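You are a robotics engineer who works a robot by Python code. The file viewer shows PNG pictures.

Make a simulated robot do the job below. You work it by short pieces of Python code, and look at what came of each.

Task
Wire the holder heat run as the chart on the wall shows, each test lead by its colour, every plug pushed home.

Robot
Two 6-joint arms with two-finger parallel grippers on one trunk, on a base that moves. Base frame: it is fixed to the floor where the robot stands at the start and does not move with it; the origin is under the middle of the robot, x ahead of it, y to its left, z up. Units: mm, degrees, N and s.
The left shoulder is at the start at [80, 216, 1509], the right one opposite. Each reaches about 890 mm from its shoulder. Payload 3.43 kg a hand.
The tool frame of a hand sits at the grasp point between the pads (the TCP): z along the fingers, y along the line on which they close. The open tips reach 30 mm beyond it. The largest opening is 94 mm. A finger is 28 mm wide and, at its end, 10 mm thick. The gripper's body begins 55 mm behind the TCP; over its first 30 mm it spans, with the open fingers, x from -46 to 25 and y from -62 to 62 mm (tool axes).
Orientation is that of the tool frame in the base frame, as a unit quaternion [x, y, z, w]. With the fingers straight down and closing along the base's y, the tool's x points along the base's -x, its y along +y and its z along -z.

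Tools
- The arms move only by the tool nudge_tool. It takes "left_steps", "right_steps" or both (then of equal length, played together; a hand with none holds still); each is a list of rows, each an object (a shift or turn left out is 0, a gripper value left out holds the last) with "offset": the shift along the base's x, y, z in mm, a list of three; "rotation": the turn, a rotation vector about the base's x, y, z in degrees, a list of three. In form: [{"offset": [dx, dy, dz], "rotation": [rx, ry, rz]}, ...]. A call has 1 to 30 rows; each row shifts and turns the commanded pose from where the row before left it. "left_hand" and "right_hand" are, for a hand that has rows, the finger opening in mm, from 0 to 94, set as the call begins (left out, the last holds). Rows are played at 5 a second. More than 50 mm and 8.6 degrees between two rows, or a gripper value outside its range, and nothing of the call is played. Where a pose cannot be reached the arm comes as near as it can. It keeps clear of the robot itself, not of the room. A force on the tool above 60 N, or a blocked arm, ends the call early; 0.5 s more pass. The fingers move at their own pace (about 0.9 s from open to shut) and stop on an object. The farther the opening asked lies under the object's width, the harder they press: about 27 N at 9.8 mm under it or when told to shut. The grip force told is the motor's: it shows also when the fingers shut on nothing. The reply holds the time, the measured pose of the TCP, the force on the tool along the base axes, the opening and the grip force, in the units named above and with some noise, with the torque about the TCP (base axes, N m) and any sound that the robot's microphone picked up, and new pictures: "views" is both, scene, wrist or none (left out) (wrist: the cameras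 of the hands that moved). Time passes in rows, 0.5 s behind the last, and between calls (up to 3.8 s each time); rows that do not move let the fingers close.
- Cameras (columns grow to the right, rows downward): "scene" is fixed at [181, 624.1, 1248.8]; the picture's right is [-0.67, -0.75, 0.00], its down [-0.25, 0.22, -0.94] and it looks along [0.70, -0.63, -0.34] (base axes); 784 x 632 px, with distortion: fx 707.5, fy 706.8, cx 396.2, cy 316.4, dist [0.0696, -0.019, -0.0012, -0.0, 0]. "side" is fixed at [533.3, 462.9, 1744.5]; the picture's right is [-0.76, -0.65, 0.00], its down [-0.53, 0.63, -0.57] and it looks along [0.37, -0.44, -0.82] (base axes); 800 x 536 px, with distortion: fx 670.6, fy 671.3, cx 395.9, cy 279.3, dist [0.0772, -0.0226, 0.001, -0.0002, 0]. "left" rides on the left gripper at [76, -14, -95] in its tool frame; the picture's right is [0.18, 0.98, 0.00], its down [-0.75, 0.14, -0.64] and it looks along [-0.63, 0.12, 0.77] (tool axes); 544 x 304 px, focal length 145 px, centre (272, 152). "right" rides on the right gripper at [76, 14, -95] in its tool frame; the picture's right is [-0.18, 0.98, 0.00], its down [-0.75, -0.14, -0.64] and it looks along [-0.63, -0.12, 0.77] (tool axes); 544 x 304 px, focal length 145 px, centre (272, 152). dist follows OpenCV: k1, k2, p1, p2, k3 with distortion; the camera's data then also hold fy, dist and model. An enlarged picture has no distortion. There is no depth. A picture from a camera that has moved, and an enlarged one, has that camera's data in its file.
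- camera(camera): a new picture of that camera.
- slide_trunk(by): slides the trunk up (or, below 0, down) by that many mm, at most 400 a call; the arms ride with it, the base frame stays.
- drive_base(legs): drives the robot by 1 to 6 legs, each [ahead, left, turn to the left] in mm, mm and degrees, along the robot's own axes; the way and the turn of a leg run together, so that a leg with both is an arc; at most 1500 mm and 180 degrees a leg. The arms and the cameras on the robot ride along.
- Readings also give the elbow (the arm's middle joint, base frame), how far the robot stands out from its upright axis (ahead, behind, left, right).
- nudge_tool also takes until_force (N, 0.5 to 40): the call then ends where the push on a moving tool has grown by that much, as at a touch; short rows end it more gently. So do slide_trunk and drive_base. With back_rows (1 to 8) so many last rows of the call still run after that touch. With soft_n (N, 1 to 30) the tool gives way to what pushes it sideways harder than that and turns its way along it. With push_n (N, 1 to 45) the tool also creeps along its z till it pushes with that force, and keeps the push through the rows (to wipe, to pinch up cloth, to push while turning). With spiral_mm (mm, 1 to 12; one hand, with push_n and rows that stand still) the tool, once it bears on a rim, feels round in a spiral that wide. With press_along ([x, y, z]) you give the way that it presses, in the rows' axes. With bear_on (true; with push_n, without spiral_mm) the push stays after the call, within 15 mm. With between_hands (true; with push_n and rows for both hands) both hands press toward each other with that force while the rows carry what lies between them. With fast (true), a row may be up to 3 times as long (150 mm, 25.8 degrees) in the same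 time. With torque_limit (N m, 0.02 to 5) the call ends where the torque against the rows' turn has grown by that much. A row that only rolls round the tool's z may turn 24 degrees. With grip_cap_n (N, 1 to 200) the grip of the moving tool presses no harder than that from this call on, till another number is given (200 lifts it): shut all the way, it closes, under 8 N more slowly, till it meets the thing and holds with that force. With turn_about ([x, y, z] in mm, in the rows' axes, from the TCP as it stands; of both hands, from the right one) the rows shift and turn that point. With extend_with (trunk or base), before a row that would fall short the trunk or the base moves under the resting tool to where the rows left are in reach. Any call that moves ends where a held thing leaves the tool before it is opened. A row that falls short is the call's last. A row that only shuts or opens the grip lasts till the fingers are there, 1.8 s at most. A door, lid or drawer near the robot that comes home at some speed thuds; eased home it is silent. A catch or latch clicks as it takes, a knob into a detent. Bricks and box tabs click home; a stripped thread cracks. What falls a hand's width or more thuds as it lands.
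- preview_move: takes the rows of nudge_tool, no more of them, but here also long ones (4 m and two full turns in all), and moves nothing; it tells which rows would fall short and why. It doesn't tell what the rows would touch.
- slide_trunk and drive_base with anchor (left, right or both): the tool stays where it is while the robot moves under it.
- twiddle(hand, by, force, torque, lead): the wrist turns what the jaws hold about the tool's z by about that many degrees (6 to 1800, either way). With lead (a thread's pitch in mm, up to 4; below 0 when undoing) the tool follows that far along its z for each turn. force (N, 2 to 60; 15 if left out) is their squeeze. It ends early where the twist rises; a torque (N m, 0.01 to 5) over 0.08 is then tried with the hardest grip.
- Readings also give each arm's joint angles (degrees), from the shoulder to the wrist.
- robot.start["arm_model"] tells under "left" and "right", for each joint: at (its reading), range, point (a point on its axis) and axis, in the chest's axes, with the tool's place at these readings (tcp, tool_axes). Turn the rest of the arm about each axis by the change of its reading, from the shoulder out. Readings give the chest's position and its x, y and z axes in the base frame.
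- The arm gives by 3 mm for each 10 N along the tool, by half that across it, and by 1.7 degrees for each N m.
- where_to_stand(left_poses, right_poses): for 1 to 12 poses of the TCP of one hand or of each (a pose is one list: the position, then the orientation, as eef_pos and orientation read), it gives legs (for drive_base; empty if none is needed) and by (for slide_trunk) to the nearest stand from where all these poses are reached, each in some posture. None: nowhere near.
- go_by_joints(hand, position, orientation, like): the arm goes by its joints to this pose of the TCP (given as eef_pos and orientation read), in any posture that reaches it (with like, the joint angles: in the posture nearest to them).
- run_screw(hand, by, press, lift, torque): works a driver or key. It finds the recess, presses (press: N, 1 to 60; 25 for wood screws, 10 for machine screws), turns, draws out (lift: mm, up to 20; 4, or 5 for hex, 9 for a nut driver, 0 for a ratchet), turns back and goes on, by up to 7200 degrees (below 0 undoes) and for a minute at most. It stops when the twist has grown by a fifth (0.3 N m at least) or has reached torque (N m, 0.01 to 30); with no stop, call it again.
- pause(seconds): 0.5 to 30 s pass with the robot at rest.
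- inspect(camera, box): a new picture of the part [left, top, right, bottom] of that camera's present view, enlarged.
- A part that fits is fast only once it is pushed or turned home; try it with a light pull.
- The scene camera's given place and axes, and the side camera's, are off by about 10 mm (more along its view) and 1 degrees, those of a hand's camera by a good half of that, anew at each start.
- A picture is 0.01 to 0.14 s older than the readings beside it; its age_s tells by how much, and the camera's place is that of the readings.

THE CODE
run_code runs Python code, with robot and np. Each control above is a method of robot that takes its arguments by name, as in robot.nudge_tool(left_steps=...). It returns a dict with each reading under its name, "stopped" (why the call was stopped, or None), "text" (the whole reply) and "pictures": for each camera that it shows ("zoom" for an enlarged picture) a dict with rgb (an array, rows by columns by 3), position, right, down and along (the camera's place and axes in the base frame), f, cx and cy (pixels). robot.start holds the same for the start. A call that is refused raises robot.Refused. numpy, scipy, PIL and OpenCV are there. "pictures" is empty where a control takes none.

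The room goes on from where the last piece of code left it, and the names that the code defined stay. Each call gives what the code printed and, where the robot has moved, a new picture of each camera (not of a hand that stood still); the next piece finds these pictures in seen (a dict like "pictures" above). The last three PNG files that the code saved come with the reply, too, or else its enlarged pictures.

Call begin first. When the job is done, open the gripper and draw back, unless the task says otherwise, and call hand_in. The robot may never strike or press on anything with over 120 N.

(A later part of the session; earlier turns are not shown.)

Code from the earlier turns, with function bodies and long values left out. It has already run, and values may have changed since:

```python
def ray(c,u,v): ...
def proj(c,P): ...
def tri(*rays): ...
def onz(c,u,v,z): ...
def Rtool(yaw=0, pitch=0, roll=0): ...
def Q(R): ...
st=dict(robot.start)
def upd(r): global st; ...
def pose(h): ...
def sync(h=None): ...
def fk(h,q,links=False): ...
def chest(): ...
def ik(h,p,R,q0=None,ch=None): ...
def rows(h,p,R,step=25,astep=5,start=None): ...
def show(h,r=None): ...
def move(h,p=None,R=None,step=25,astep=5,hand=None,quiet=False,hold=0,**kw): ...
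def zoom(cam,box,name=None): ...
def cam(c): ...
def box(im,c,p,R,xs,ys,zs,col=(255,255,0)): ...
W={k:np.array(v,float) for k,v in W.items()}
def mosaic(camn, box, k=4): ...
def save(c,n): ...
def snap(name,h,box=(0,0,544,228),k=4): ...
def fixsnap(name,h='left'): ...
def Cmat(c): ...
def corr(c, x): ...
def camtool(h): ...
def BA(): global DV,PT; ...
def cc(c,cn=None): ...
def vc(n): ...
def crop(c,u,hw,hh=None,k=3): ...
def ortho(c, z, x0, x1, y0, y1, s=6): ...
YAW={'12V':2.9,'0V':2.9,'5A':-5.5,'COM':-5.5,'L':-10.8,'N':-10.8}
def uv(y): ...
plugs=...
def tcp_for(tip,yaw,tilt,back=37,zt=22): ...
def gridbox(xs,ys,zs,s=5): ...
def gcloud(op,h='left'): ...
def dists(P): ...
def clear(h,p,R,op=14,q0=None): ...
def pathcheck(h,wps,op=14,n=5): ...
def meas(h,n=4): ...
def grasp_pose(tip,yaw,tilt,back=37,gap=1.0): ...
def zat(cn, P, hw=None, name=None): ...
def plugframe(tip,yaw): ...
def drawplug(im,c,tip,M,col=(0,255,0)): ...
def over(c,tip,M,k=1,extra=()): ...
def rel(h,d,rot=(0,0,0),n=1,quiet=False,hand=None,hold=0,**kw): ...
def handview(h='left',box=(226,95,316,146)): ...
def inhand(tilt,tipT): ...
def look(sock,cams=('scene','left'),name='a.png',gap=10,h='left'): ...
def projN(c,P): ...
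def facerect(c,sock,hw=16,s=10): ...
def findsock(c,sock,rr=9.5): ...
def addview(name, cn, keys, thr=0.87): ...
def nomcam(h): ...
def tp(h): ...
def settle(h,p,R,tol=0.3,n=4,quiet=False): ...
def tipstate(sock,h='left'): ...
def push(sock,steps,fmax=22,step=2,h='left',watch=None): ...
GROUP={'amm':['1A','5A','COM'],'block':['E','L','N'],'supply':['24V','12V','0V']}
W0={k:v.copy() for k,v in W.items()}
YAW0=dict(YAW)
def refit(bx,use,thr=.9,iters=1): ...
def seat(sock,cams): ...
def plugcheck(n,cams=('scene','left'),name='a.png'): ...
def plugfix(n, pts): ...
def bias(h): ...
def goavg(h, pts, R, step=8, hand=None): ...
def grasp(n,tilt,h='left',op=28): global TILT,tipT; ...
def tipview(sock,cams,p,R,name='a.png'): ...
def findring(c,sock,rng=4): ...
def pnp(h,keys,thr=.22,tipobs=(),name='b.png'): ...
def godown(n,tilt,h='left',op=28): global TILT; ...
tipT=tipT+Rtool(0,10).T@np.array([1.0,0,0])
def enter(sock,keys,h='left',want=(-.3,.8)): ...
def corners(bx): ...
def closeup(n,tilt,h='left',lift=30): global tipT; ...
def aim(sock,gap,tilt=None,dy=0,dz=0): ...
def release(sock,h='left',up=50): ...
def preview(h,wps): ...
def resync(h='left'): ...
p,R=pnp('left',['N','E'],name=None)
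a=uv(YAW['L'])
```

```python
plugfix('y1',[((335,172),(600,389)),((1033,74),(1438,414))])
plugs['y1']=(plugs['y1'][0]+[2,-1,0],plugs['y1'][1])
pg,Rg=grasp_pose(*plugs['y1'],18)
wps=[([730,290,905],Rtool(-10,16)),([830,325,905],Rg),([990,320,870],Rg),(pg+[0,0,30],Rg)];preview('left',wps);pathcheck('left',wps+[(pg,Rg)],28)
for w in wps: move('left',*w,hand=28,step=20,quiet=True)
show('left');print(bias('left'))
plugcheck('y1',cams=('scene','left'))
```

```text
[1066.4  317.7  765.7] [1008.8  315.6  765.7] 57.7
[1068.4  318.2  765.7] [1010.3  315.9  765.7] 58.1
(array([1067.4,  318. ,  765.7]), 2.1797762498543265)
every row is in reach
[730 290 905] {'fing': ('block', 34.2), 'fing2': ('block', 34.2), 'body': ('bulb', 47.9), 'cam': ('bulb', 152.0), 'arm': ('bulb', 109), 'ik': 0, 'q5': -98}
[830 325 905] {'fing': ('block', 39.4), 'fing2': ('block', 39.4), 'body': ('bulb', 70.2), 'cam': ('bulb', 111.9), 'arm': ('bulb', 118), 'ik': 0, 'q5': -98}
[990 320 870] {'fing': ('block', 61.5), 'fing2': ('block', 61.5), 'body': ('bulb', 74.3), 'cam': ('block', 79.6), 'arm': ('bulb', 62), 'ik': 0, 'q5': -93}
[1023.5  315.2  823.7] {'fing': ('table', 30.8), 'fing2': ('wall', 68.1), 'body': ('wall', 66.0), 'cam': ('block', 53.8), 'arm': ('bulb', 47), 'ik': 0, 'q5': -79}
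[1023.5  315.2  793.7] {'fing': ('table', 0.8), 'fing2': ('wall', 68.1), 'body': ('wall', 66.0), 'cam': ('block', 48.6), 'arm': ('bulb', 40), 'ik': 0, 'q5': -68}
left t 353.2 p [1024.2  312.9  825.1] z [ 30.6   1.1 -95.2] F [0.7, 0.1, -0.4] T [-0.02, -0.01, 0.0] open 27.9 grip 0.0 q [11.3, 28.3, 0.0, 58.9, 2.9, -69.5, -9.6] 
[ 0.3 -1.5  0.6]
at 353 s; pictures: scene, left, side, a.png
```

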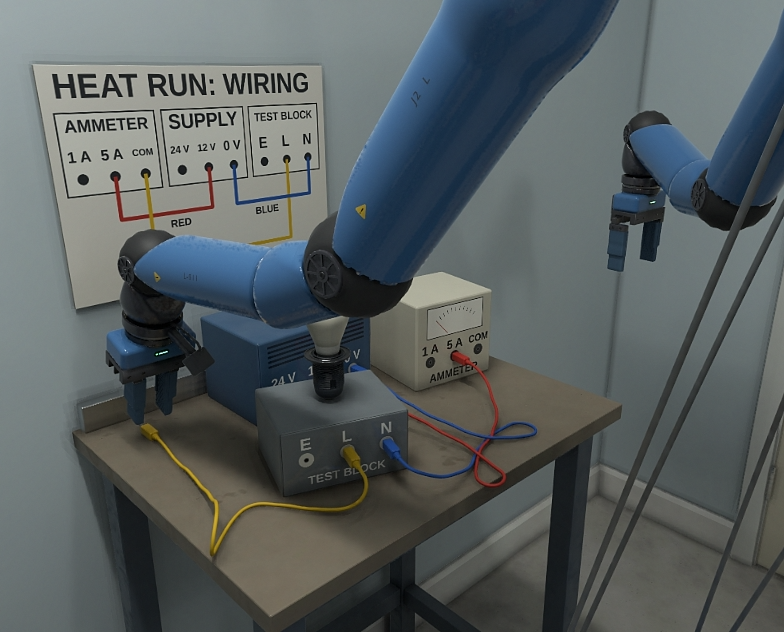

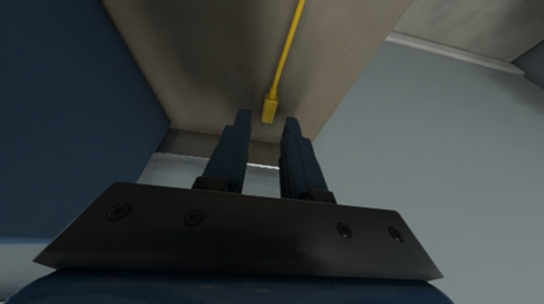

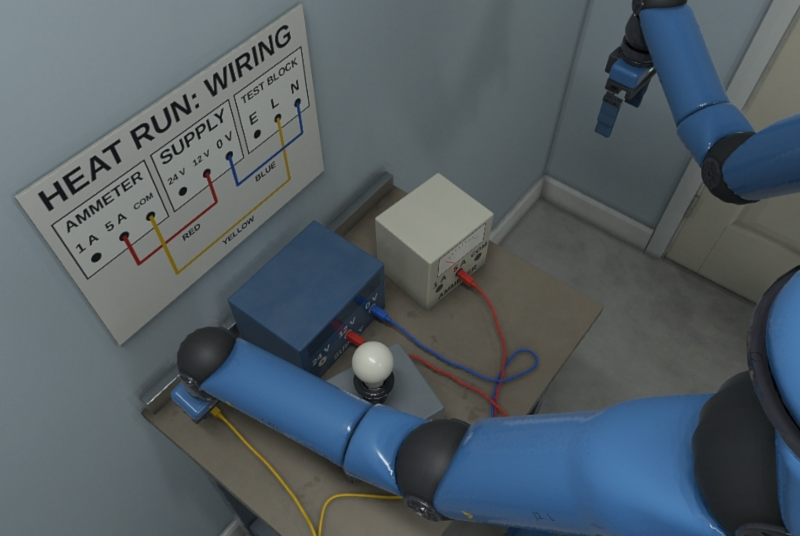

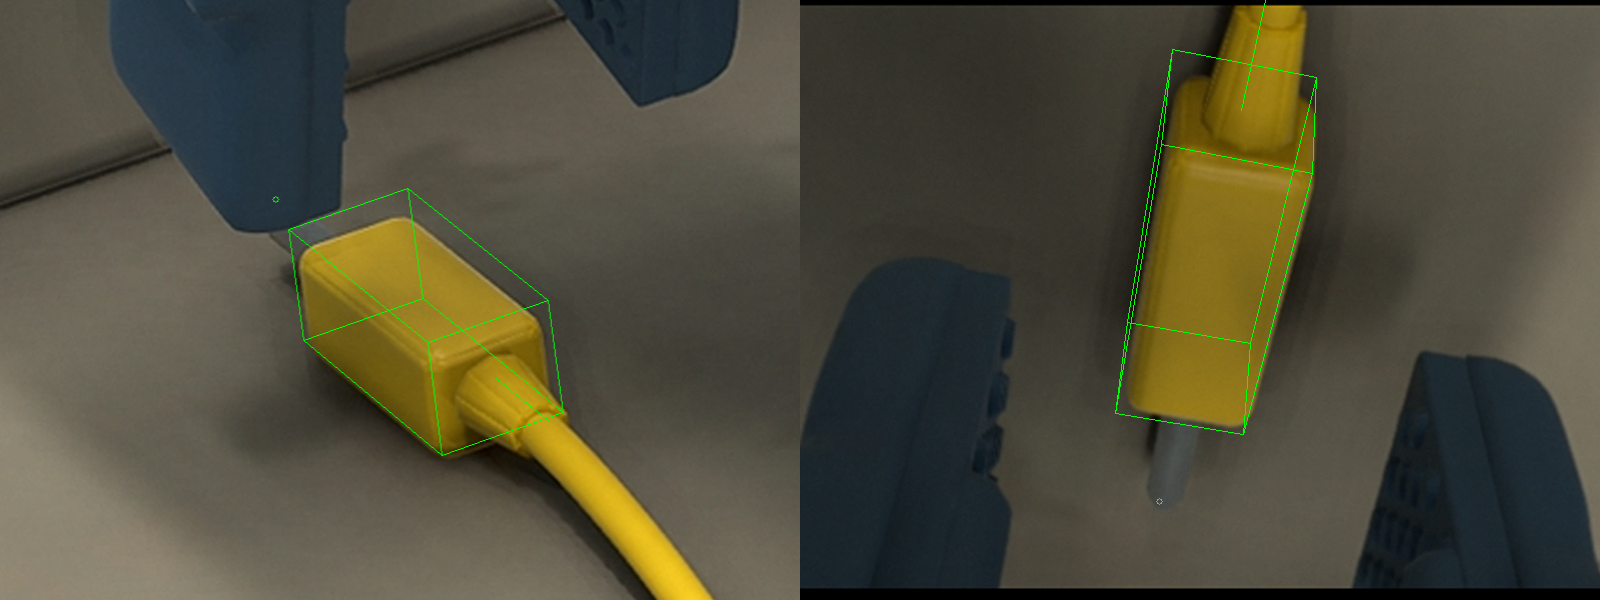

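```python
plugs['y1']=(plugs['y1'][0]+[.3,.6,0],plugs['y1'][1]-1.2)
godown('y1',18);closeup('y1',18,lift=35)
wps=[([990,320,900],Rtool(0,24)),([880,325,955],Rtool(0,28))];pathcheck('left',wps,11)
for w in wps: move('left',*w,step=14,astep=4)
r=upd(robot.slide_trunk(by=70,anchor='left'));show('left',r);print(st['chest position']);resync();sync('right')
wps=[([780,320,950],Rtool(-10,26)),([710,270,935],Rtool(-35,20)),([690,150,925],Rtool(-55,18)),([690,20,900],Rtool(-55,18)),([730,-90,865],Rtool(-35,18)),(aim('COM',40)[0]+[0,0,10],aim('COM',40)[1])]
preview('left',wps+[aim('COM',10),aim('COM',-18)]);pathcheck('left',wps+[aim('COM',10),aim('COM',-18)],11)
```

```text
bias [ 0.4 -0.8  0.6] sd [0.4 0.3 0.2] rot [ 0.   0.1 -0.2]
left t 359.3 p [1023.6  315.7  792.3] z [ 31.    0.4 -95.1] F [0.0, -0.2, 0.9] T [-0.01, 0.04, 0.01] open 27.9 grip 0.2 q [11.8, 30.2, 0.0, 50.0, 3.6, -62.5, -11.6] STOP stopped in row 10 (left hand): the force on the tool changed by as much as was asked; the commanded pose now lies on the row's line, as far along as the tool got
    ["left joints allow a turn about the tool's z of: [160.0, -180.0]", "stopped in row 10 (left hand): the force on the tool changed by as much as was asked; the commanded pose now lies on the row's line, as far along as the tool got"]
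touch at [1023.3  316.9  792.5] planned [1023.7  316.8  793.7] corner z 759.8
left t 361.2 p [1023.9  315.5  792.4] z [ 30.6   0.4 -95.2] F [-0.6, 0.2, -0.5] T [-0.01, 0.02, 0.04] open 10.9 grip 27.1 q [11.8, 30.3, 0.0, 49.8, 3.6, -62.5, -11.6] 
    ["left joints allow a turn about the tool's z of: [160.0, -180.0]"]
tipT [-35.5   0.   40.8]
left t 362.5 p [1022.   318.2  829.1] z [ 30.6   0.4 -95.2] F [-0.3, 0.3, -0.8] T [0.0, -0.02, 0.02] open 10.9 grip 27.3 q [11.9, 28.0, 0.0, 60.1, 3.4, -70.6, -11.2] 
    ["left joints allow a turn about the tool's z of: [160.0, -180.0]"]
[990 320 900] {'fing': ('table', 49.9), 'fing2': ('wall', 75.0), 'body': ('supply', 71.3), 'cam': ('block', 63.8), 'arm': ('bulb', 53), 'ik': 0, 'q5': -81}
[880 325 955] {'fing': ('block', 101.3), 'fing2': ('block', 101.3), 'body': ('bulb', 78.3), 'cam': ('bulb', 88.7), 'arm': ('bulb', 81), 'ik': 0, 'q5': -92}
left t 364.0 p [988.5 318.9 900.3] z [ 40.7   0.2 -91.3] F [0.0, -0.3, -0.6] T [-0.01, -0.04, -0.01] open 10.9 grip 26.8 q [13.6, 18.7, 0.0, 86.3, 5.1, -81.5, -12.8] 
    ["left joints allow a turn about the tool's z of: [160.0, -180.0]"]
left t 366.3 p [879.8 324.7 954.9] z [ 46.8   0.4 -88.4] F [-0.8, -0.4, 0.2] T [-0.01, 0.02, -0.02] open 10.9 grip 26.8 q [18.8, 3.0, 0.0, 116.2, 8.3, -92.3, -15.8] 
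    ["left joints allow a turn about the tool's z of: [150.0, -180.0]"]
left t 367.9 p [879.9 324.1 955.2] z [ 46.8   0.4 -88.4] F [-0.5, -0.3, -0.8] T [-0.02, 0.0, 0.0] open 10.9 grip 26.7 q [18.8, -0.1, 0.0, 106.9, 8.4, -80.1, -17.6] 
[368.5, -2.4, 1442.3]
left hand would fall short: row 2 (row 2: the arm would meet the robot's body; short by 5.0 mm and 1.0 degrees; another posture of the arm reaches the last pose; with extend_with the robot looks for a place from which the rows are in reach)
[780 320 950] {'fing': ('block', 86.3), 'fing2': ('block', 86.3), 'body': ('bulb', 78.8), 'cam': ('bulb', 106.7), 'arm': ('bulb', 146), 'ik': 0, 'q5': -85}
[710 270 935] {'fing': ('block', 82.4), 'fing2': ('block', 82.4), 'body': ('bulb', 95.7), 'cam': ('bulb', 171.0), 'arm': ('bulb', 182), 'ik': 0, 'q5': -93}
[690 150 925] {'fing': ('block', 67.2), 'fing2': ('block', 67.2), 'body': ('bulb', 65.4), 'cam': ('bulb', 154.9), 'arm': ('bulb', 142), 'ik': 0, 'q5': -92}
[690  20 900] {'fing': ('block', 56.8), 'fing2': ('block', 56.8), 'body': ('bulb', 66.7), 'cam': ('block', 145.4), 'arm': ('bulb', 133), 'ik': 0, 'q5': -87}
[730 -90 865] {'fing': ('table', 72.1), 'fing2': ('block', 105.4), 'body': ('block', 112.3), 'cam': ('block', 143.8), 'arm': ('bulb', 146), 'ik': 0, 'q5': -80}
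[ 797.8 -153.8  841.7] {'fing': ('table', 48.9), 'fing2': ('amm', 64.1), 'body': ('amm', 63.5), 'cam': ('table', 121.2), 'arm': ('amm', 144), 'ik': 0, 'q5': -75}
[ 827.7 -156.9  831.7] {'fing': ('amm', 34.1), 'fing2': ('amm', 34.1), 'body': ('amm', 32.1), 'cam': ('table', 111.2), 'arm': ('amm', 115), 'ik': 0, 'q5': -70}
[ 855.5 -159.8  831.7] {'fing': ('amm', 6.1), 'fing2': ('amm', 6.1), 'body': ('amm', 6.2), 'cam': ('amm', 106.7), 'arm': ('amm', 97), 'ik': 0, 'q5': -66}
at 368 s; pictures: scene, right, left, side, a.png
```

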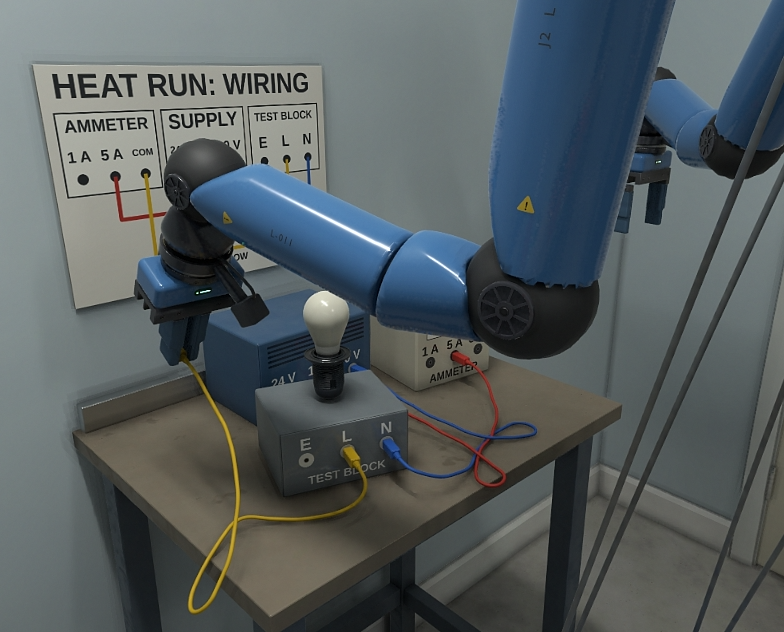

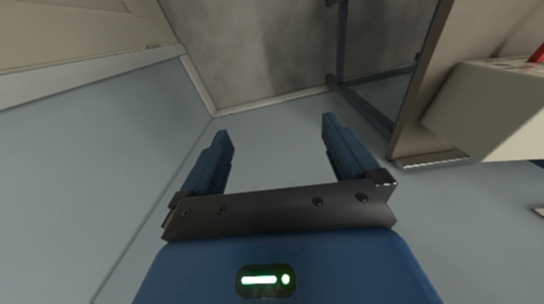

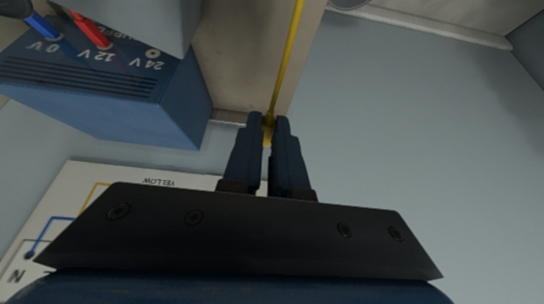

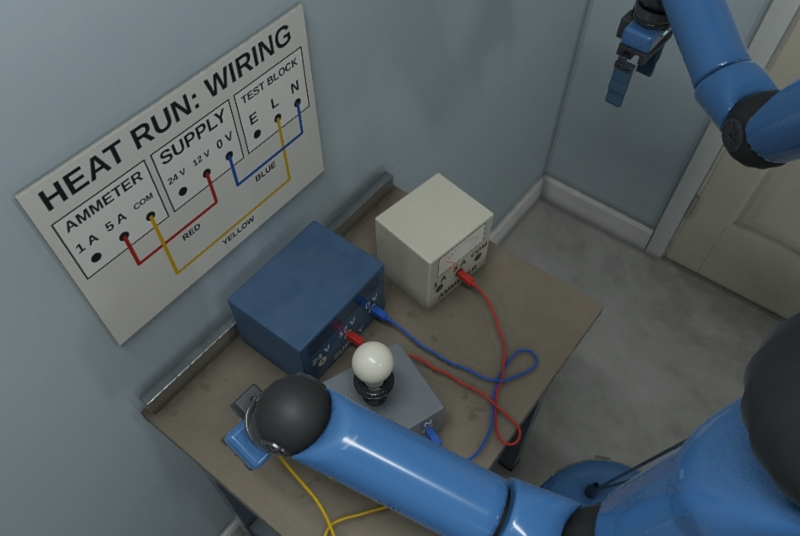

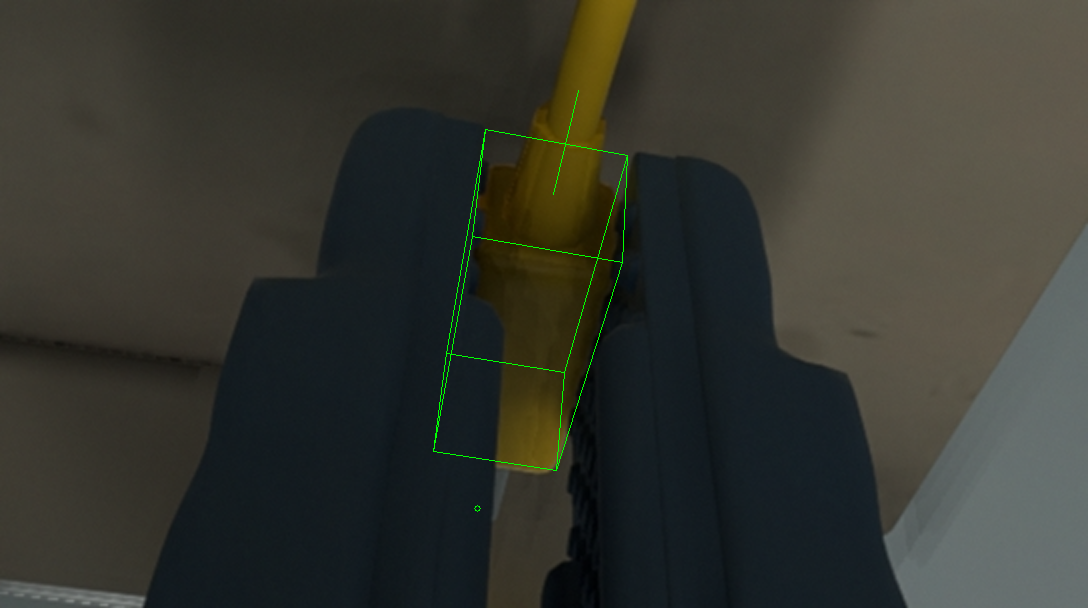

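```python
r=upd(robot.drive_base(legs=[[-80,0,0]],until_force=8));print(r['stopped'],st['chest position']);resync();sync('right');show('left')
r=upd(robot.slide_trunk(by=-30,anchor='left'));print(st['chest position']);resync();sync('right')
wps=[([745,310,945],Rtool(-12,24)),([705,260,935],Rtool(-35,20)),([690,150,925],Rtool(-55,18)),([690,20,900],Rtool(-55,18)),([730,-90,865],Rtool(-35,18)),(aim('COM',40)[0]+[0,0,10],aim('COM',40)[1])]
preview('left',wps+[aim('COM',10),aim('COM',-24)]);pathcheck('left',wps+[aim('COM',10),aim('COM',-18)],11)
```

```text
None [285.8, -0.6, 1441.1]
left t 370.0 p [797.7 324.8 955. ] z [ 46.8   0.4 -88.4] F [-0.1, -0.4, -0.1] T [0.0, -0.02, 0.01] open 10.9 grip 27.3 q [18.8, -0.1, 0.0, 107.0, 8.4, -80.2, -17.6] 
[287.6, -0.9, 1413.6]
every row is in reach
[745 310 945] {'fing': ('block', 86.8), 'fing2': ('block', 86.8), 'body': ('bulb', 90.8), 'cam': ('bulb', 148.4), 'arm': ('bulb', 174), 'ik': 0, 'q5': -91}
[705 260 935] {'fing': ('block', 86.5), 'fing2': ('block', 86.5), 'body': ('bulb', 104.2), 'cam': ('bulb', 188.4), 'arm': ('bulb', 182), 'ik': 0, 'q5': -98}
[690 150 925] {'fing': ('block', 67.2), 'fing2': ('block', 67.2), 'body': ('bulb', 65.4), 'cam': ('bulb', 154.9), 'arm': ('bulb', 142), 'ik': 0, 'q5': -98}
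[690  20 900] {'fing': ('block', 56.8), 'fing2': ('block', 56.8), 'body': ('bulb', 66.7), 'cam': ('block', 145.4), 'arm': ('bulb', 133), 'ik': 0, 'q5': -96}
[730 -90 865] {'fing': ('table', 72.1), 'fing2': ('block', 105.4), 'body': ('block', 112.3), 'cam': ('block', 143.8), 'arm': ('bulb', 146), 'ik': 0, 'q5': -87}
[ 797.8 -153.8  841.7] {'fing': ('table', 48.9), 'fing2': ('amm', 64.1), 'body': ('amm', 63.5), 'cam': ('table', 121.2), 'arm': ('amm', 144), 'ik': 0, 'q5': -77}
[ 827.7 -156.9  831.7] {'fing': ('amm', 34.1), 'fing2': ('amm', 34.1), 'body': ('amm', 32.1), 'cam': ('table', 111.2), 'arm': ('amm', 115), 'ik': 0, 'q5': -68}
[ 855.5 -159.8  831.7] {'fing': ('amm', 6.1), 'fing2': ('amm', 6.1), 'body': ('amm', 6.2), 'cam': ('amm', 106.7), 'arm': ('amm', 97), 'ik': 0, 'q5': -61}
at 371 s; pictures: scene, right, left, side
```

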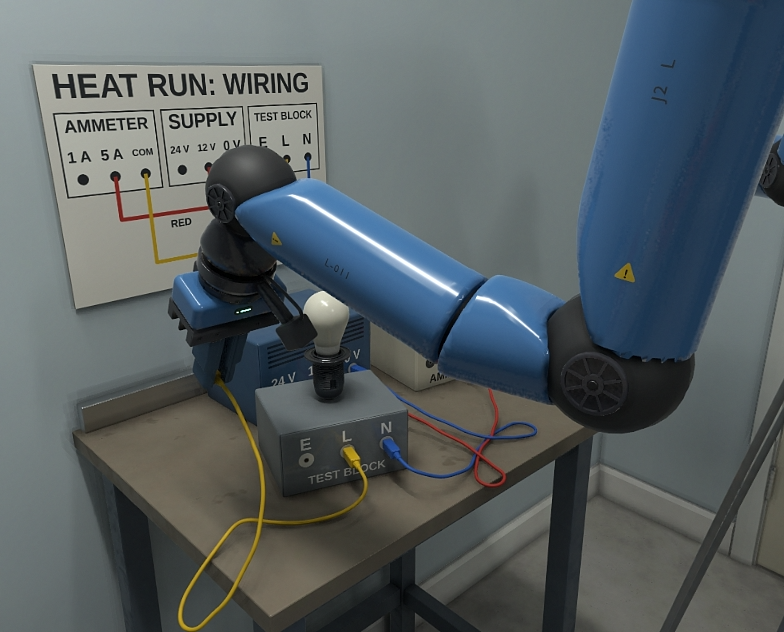

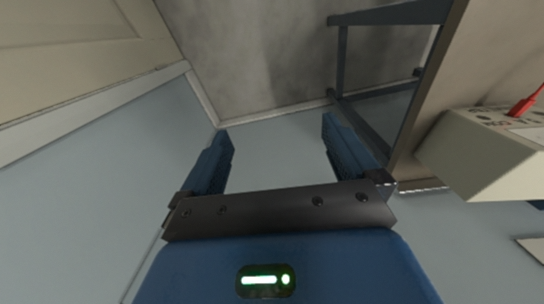

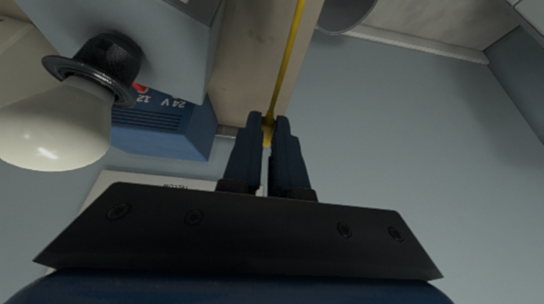

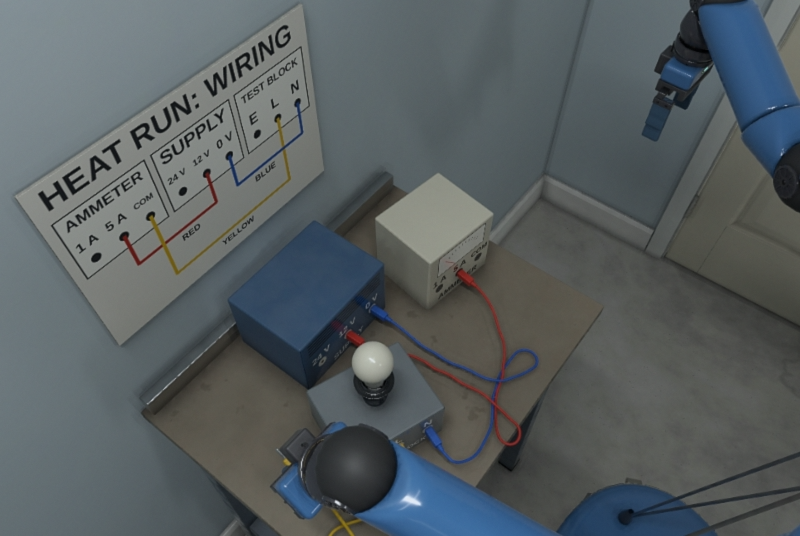

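```python
for w in wps[:3]:
    r=move('left',*w,step=10,astep=4,until_force=3.5)
    if r['stopped']: break
```

```text
left t 373.9 p [746.  311.3 943.9] z [ 39.4  -8.6 -91.5] F [-0.3, 0.0, 0.0] T [0.0, 0.0, 0.01] open 10.9 grip 27.0 q [21.7, -4.5, 0.0, 116.2, 13.0, -91.5, -30.5] 
    ["left joints allow a turn about the tool's z of: [140.0, -200.0]"]
left t 377.0 p [706.1 261.  936.2] z [ 28.1 -19.6 -93.9] F [-0.3, -0.2, 0.1] T [-0.05, -0.01, 0.0] open 10.9 grip 27.0 q [17.5, -8.5, 0.0, 119.5, 15.8, -98.0, -48.0] 
    ["left joints allow a turn about the tool's z of: [120.0, -220.0]"]
left t 381.8 p [691.5 149.8 922.7] z [ 18.1 -25.2 -95.1] F [-0.2, 0.1, -0.8] T [0.0, 0.01, 0.0] open 10.9 grip 27.1 q [-2.3, -10.2, 0.0, 119.1, 14.2, -97.2, -49.1] 
    ["left joints allow a turn about the tool's z of: [120.0, -220.0]"]
at 382 s; pictures: scene, left, side
```

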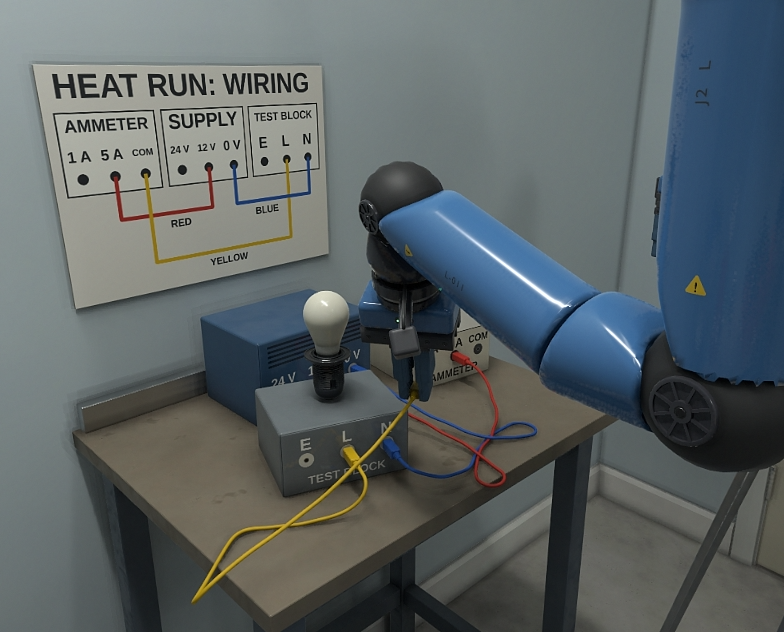

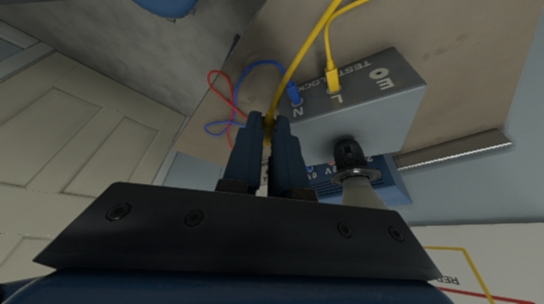

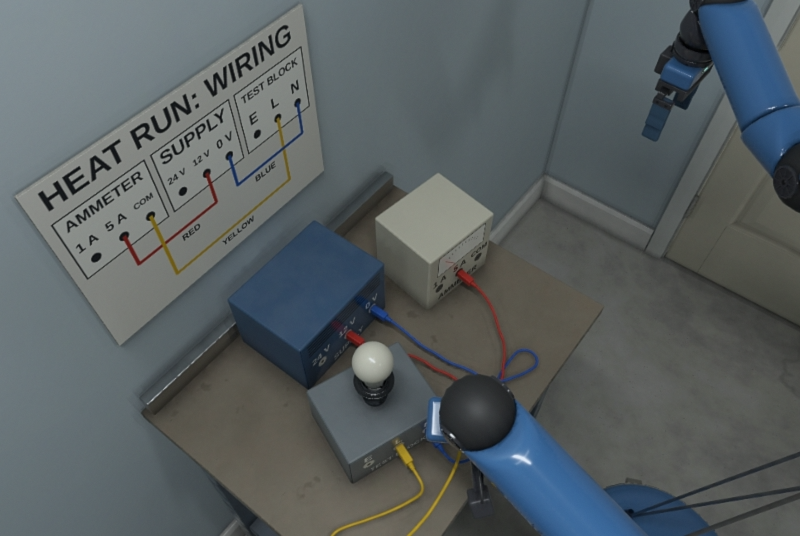

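```python
for w in wps[3:]:
    r=move('left',*w,step=10,astep=4,until_force=3.5)
    if r['stopped']: break
```

```text
left t 387.5 p [692.7  20.4 899.7] z [ 18.2 -25.5 -95. ] F [-0.2, -1.1, 0.6] T [-0.01, -0.02, -0.02] open 10.9 grip 26.9 q [-26.0, -5.4, 0.0, 110.3, 8.4, -88.8, -27.6] 
    ["left joints allow a turn about the tool's z of: [140.0, -200.0]"]
left t 393.0 p [732.6 -89.8 864.8] z [ 25.  -17.3 -95.3] F [-0.5, -0.8, 0.9] T [-0.05, 0.03, 0.01] open 10.9 grip 27.2 q [-40.3, 8.7, 0.0, 87.9, -1.9, -79.0, 6.0] 
    ["left joints allow a turn about the tool's z of: [170.0, -160.0]"]
left t 397.8 p [ 799.3 -156.5  841.4] z [ 30.3  -2.9 -95.2] F [-0.4, -0.2, -0.5] T [0.01, -0.02, -0.02] open 10.9 grip 26.9 q [-44.3, 29.0, 0.0, 53.6, -12.0, -69.1, 42.0] 
    ["left joints allow a turn about the tool's z of: [210.0, -130.0]"]
at 398 s; pictures: scene, left, side
```

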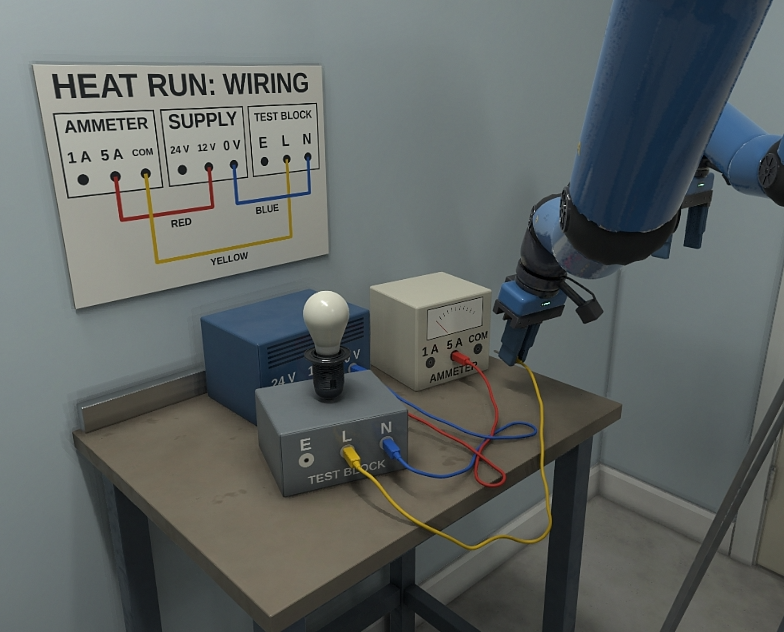

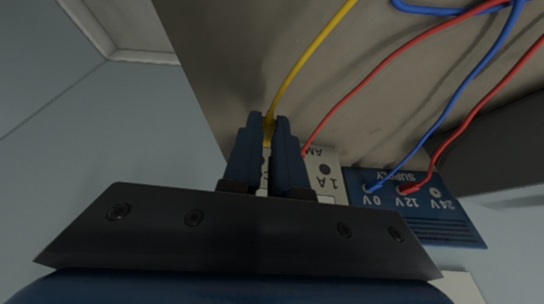

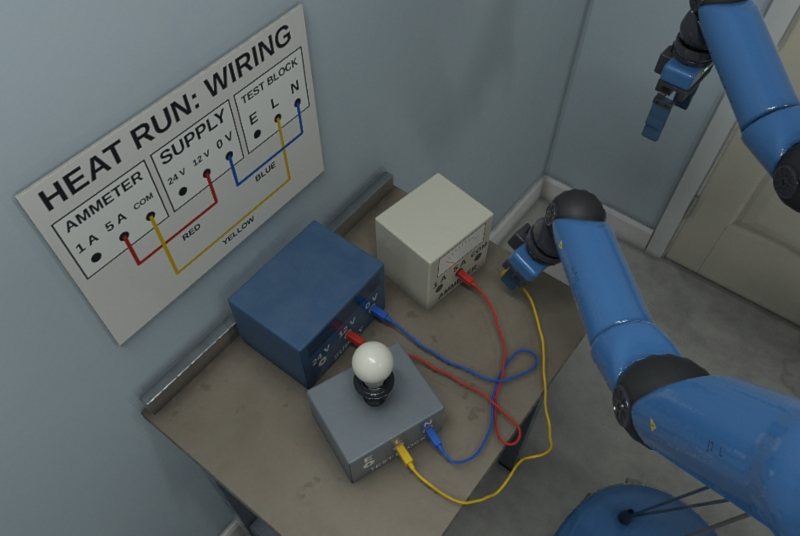

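```python
r=upd(robot.slide_trunk(by=-40,anchor='left'));resync();sync('right')
tipT=tipT+Rtool(0,18).T@np.array([1.8,0,0])
goavg('left',[aim('COM',g)[0] for g in(26,20,15,10)],aim('COM',0)[1])
p,R=pnp('left',['COM','5A','1A','24V'],name=None);tipview('COM',['scene','side'],p,R)
```

```text
bias [0.5 0.2 0.4] sd [0.7 0.7 0.5] rot [-0.2 -0.1  0.2]
  COM 0.32 [-1.7 -0.9]
  5A 0.1 [-0.8  3.8]
  1A 1.0 [-1.  -0.8]
  24V 1.0 [-1.3 -1.3]
pnp ['COM', '1A', '24V'] [-0.1  1.1  0.2] res [ 1.2  0.2 -0.2 -0.5  0.2  0.7]
tip: depth -10.5 side 1.1 up -1.0
at 403 s; pictures: scene, right, left, side, a.png
```

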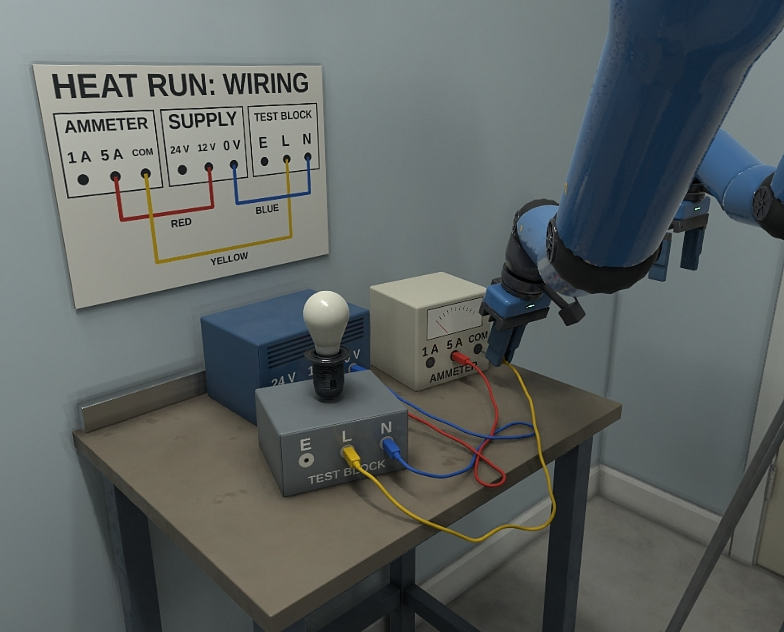

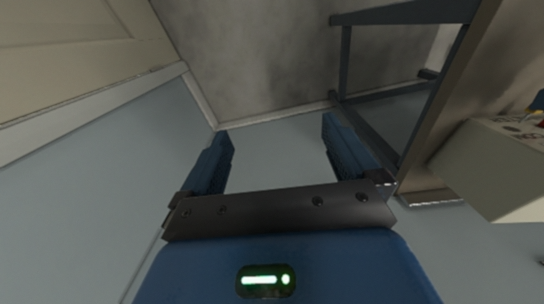

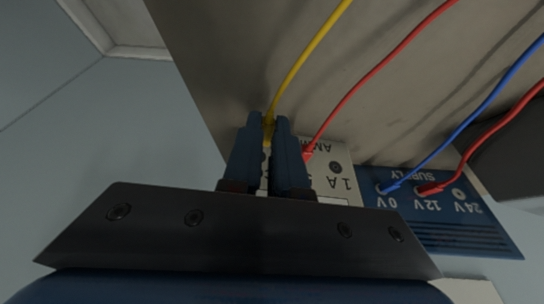

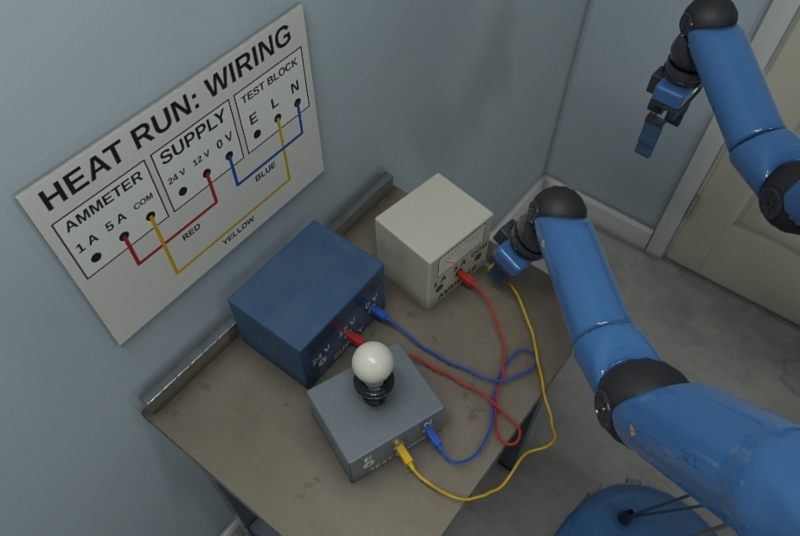

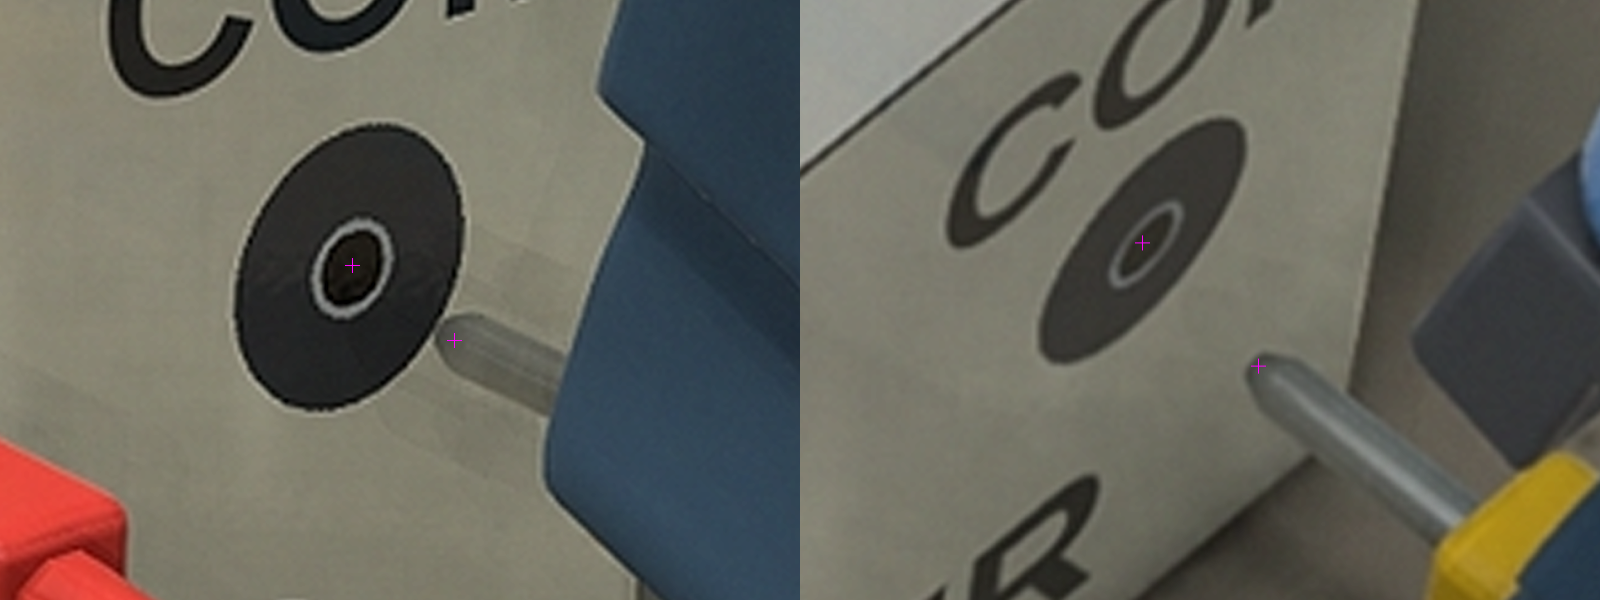

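```python
tipT=tipT+Rtool(0,18).T@np.array([.5,0,.3])
enter('COM',['COM','1A','24V'],want=(0,.3))
```

```text
COM 0.32 [-1.7 -0.9]
  1A 1.0 [-1.  -0.8]
  24V 1.0 [-1.4 -1.3]
pnp ['COM', '1A', '24V'] [-0.2  1.1  0.3] res [ 1.2  0.2 -0.3 -0.5  0.3  0.7]
tip -10.0 1.1 -0.7
  COM 0.37 [-1.1  1.2]
  1A 1.0 [-0.7  1.3]
  24V 1.0 [-1.   0.5]
pnp ['COM', '1A', '24V'] [-0.7  0.9 -0.7] res [ 1.1 -0.1 -0.4 -1.   0.3  0.6]
tip -4.7 0.1 -0.3
  COM 0.35 [-1.6 -1.4]
  1A 1.0 [-0.2 -1.3]
  24V 1.0 [-0.2 -1.7]
pnp ['COM', '1A', '24V'] [-0.   1.2  0. ] res [ 1.7  0.3 -0.6 -0.5  0.3  0.5]
tip -3.0 0.3 1.7
tip depth -2.7 side 0.9 up 1.5 | F along 0.2 side 0.0 up -0.3 | open 10.9
tip depth -1.3 side -0.7 up 0.7 | F along -0.2 side 0.7 up 0.7 | open 10.9
tip depth 0.6 side -2.8 up 0.5 | F along 0.0 side 0.5 up -0.9 | open 10.9
tip depth 1.8 side -0.9 up 0.8 | F along 0.4 side 0.0 up -0.3 | open 10.9
tip depth 3.2 side -0.8 up 0.7 | F along -1.0 side -2.2 up -1.3 | open 10.9
  COM 0.31 [-0.8 -0. ]
  1A 1.0 [-0.   0.2]
  24V 1.0 [-0.2 -0.2]
pnp ['COM', '1A', '24V'] [ 0.1  0.8 -0.3] res [ 1.5  0.2 -0.6 -0.7  0.1  0.7]
tip: depth 3.6 side -0.5 up 0.5
at 411 s; pictures: scene, left, side, a.png
```

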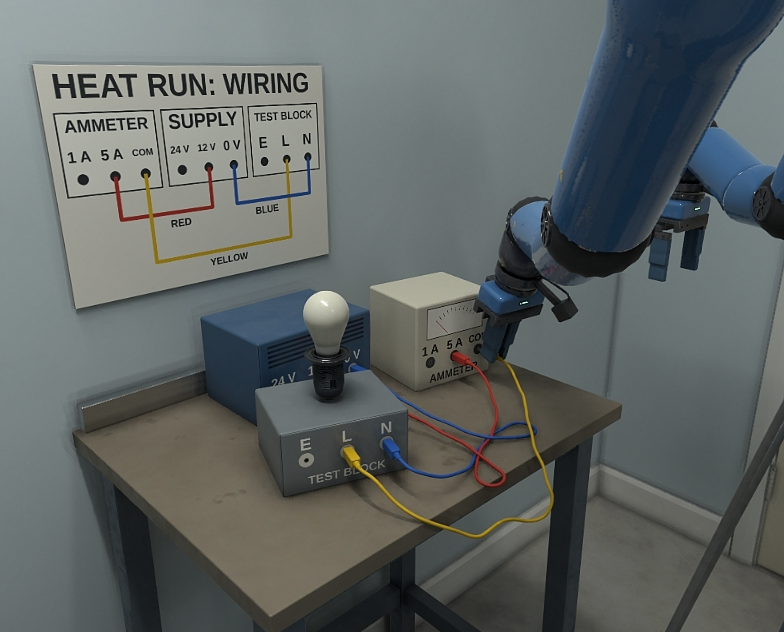

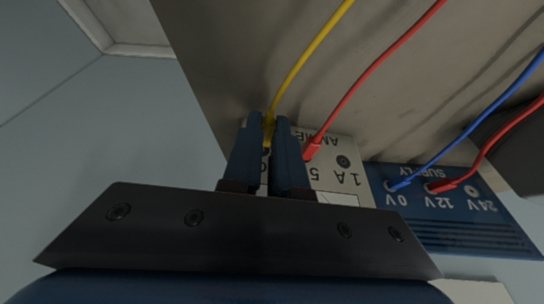

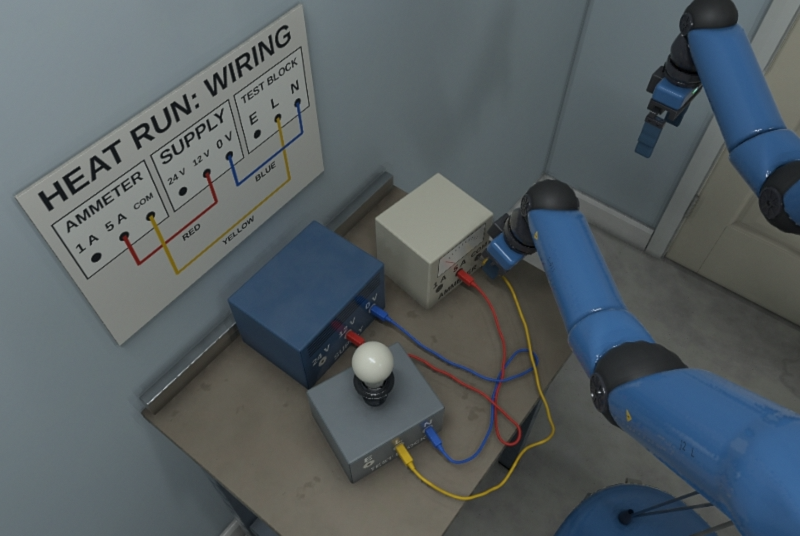

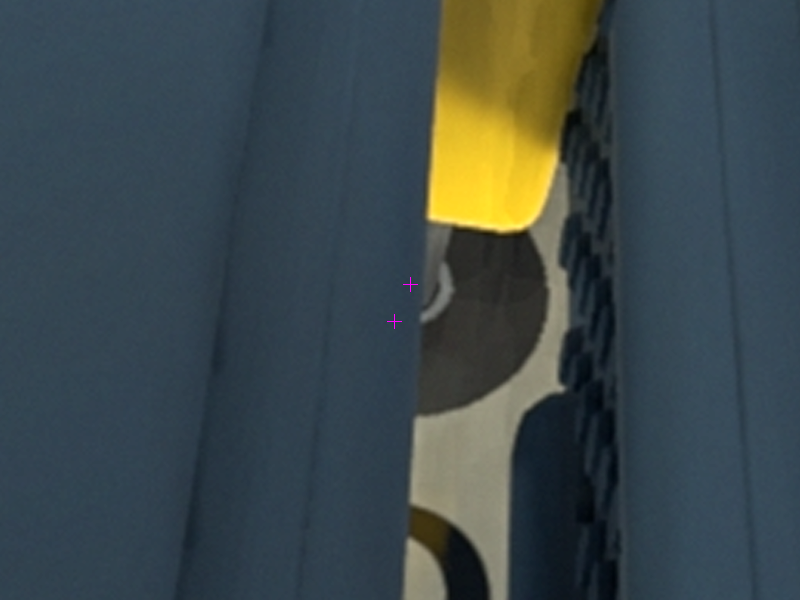

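```python
push('COM',19,fmax=20.5,step=1.6,watch=('scene','1A'))
p,R=pnp('left',['1A','24V'],name=None);tipview('COM',['left'],p,R)
```

```text
tip depth 4.8 side -1.1 up -0.1 | F along -1.3 side -1.5 up 0.9 | open 10.9
     box seen off by [ 0.1 -0.1] 0.99
tip depth 7.0 side -0.6 up 0.4 | F along -1.8 side -1.0 up 1.3 | open 10.9
     box seen off by [ 0.1 -0.1] 0.99
tip depth 8.8 side -0.5 up 0.3 | F along -3.3 side -0.0 up 0.7 | open 10.9
     box seen off by [ 0.1 -0.1] 0.99
tip depth 9.3 side -0.5 up 0.3 | F along -2.4 side -0.2 up 1.2 | open 10.9
     box seen off by [ 0.1 -0.1] 0.99
tip depth 12.3 side -2.0 up 0.1 | F along -3.8 side 0.2 up -0.1 | open 10.9
     box seen off by [ 0.1 -0.1] 0.99
tip depth 10.9 side -1.3 up 0.6 | F along -4.2 side -0.4 up -0.6 | open 10.9
     box seen off by [ 0.1 -0.1] 0.99
tip depth 11.2 side -1.2 up 0.7 | F along -4.5 side -0.4 up -0.6 | open 10.9
     box seen off by [ 0.1 -0.1] 0.99
tip depth 12.5 side -1.7 up -1.0 | F along -8.4 side 0.5 up 1.7 | open 10.9
     box seen off by [ 0.1 -0.1] 0.99
tip depth 13.0 side -1.7 up -1.0 | F along -9.5 side 1.3 up 1.9 | open 10.9
     box seen off by [ 0.1 -0.1] 0.99
tip depth 14.9 side -0.6 up 0.1 | F along -11.5 side 0.8 up 1.1 | open 10.9
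     box seen off by [ 0.1 -0.1] 0.99
tip depth 16.9 side -1.3 up -0.1 | F along -8.8 side 2.2 up 0.3 | open 10.9
     box seen off by [ 0.1 -0.1] 0.99
tip depth 18.2 side -2.5 up 0.5 | F along -9.3 side -1.2 up -2.3 | open 10.9
     box seen off by [ 0.1 -0.1] 0.99
tip depth 18.2 side -2.5 up 0.5 | F along -11.3 side -0.1 up 1.3 | open 10.9
     box seen off by [ 0.1 -0.1] 0.99
tip depth 18.8 side -1.7 up -0.3 | F along -15.6 side -0.4 up 2.1 | open 10.9
     box seen off by [-0. -0.] 0.99
tip depth 20.0 side -3.4 up -0.6 | F along -14.1 side -2.4 up -0.9 | open 10.9
     box seen off by [-1.   0.3] 0.99
tip depth 21.9 side -4.2 up -0.3 | F along -16.7 side -3.2 up 0.0 | open 10.9
     box seen off by [-1.2  0.6] 0.99
tip depth 26.0 side -2.8 up 0.3 | F along -7.8 side -3.6 up -1.9 | open 10.9
     box seen off by [1.7 2.5] 0.97
  1A 0.09 [-4.  4.]
  24V 1.0 [-0.9  0.6]
pnp ['24V'] [-0.3  0.2  0. ] res [ 0.1 -0.1]
tip: depth 26.3 side -3.1 up 0.1
at 430 s; pictures: scene, left, side, a.png
```

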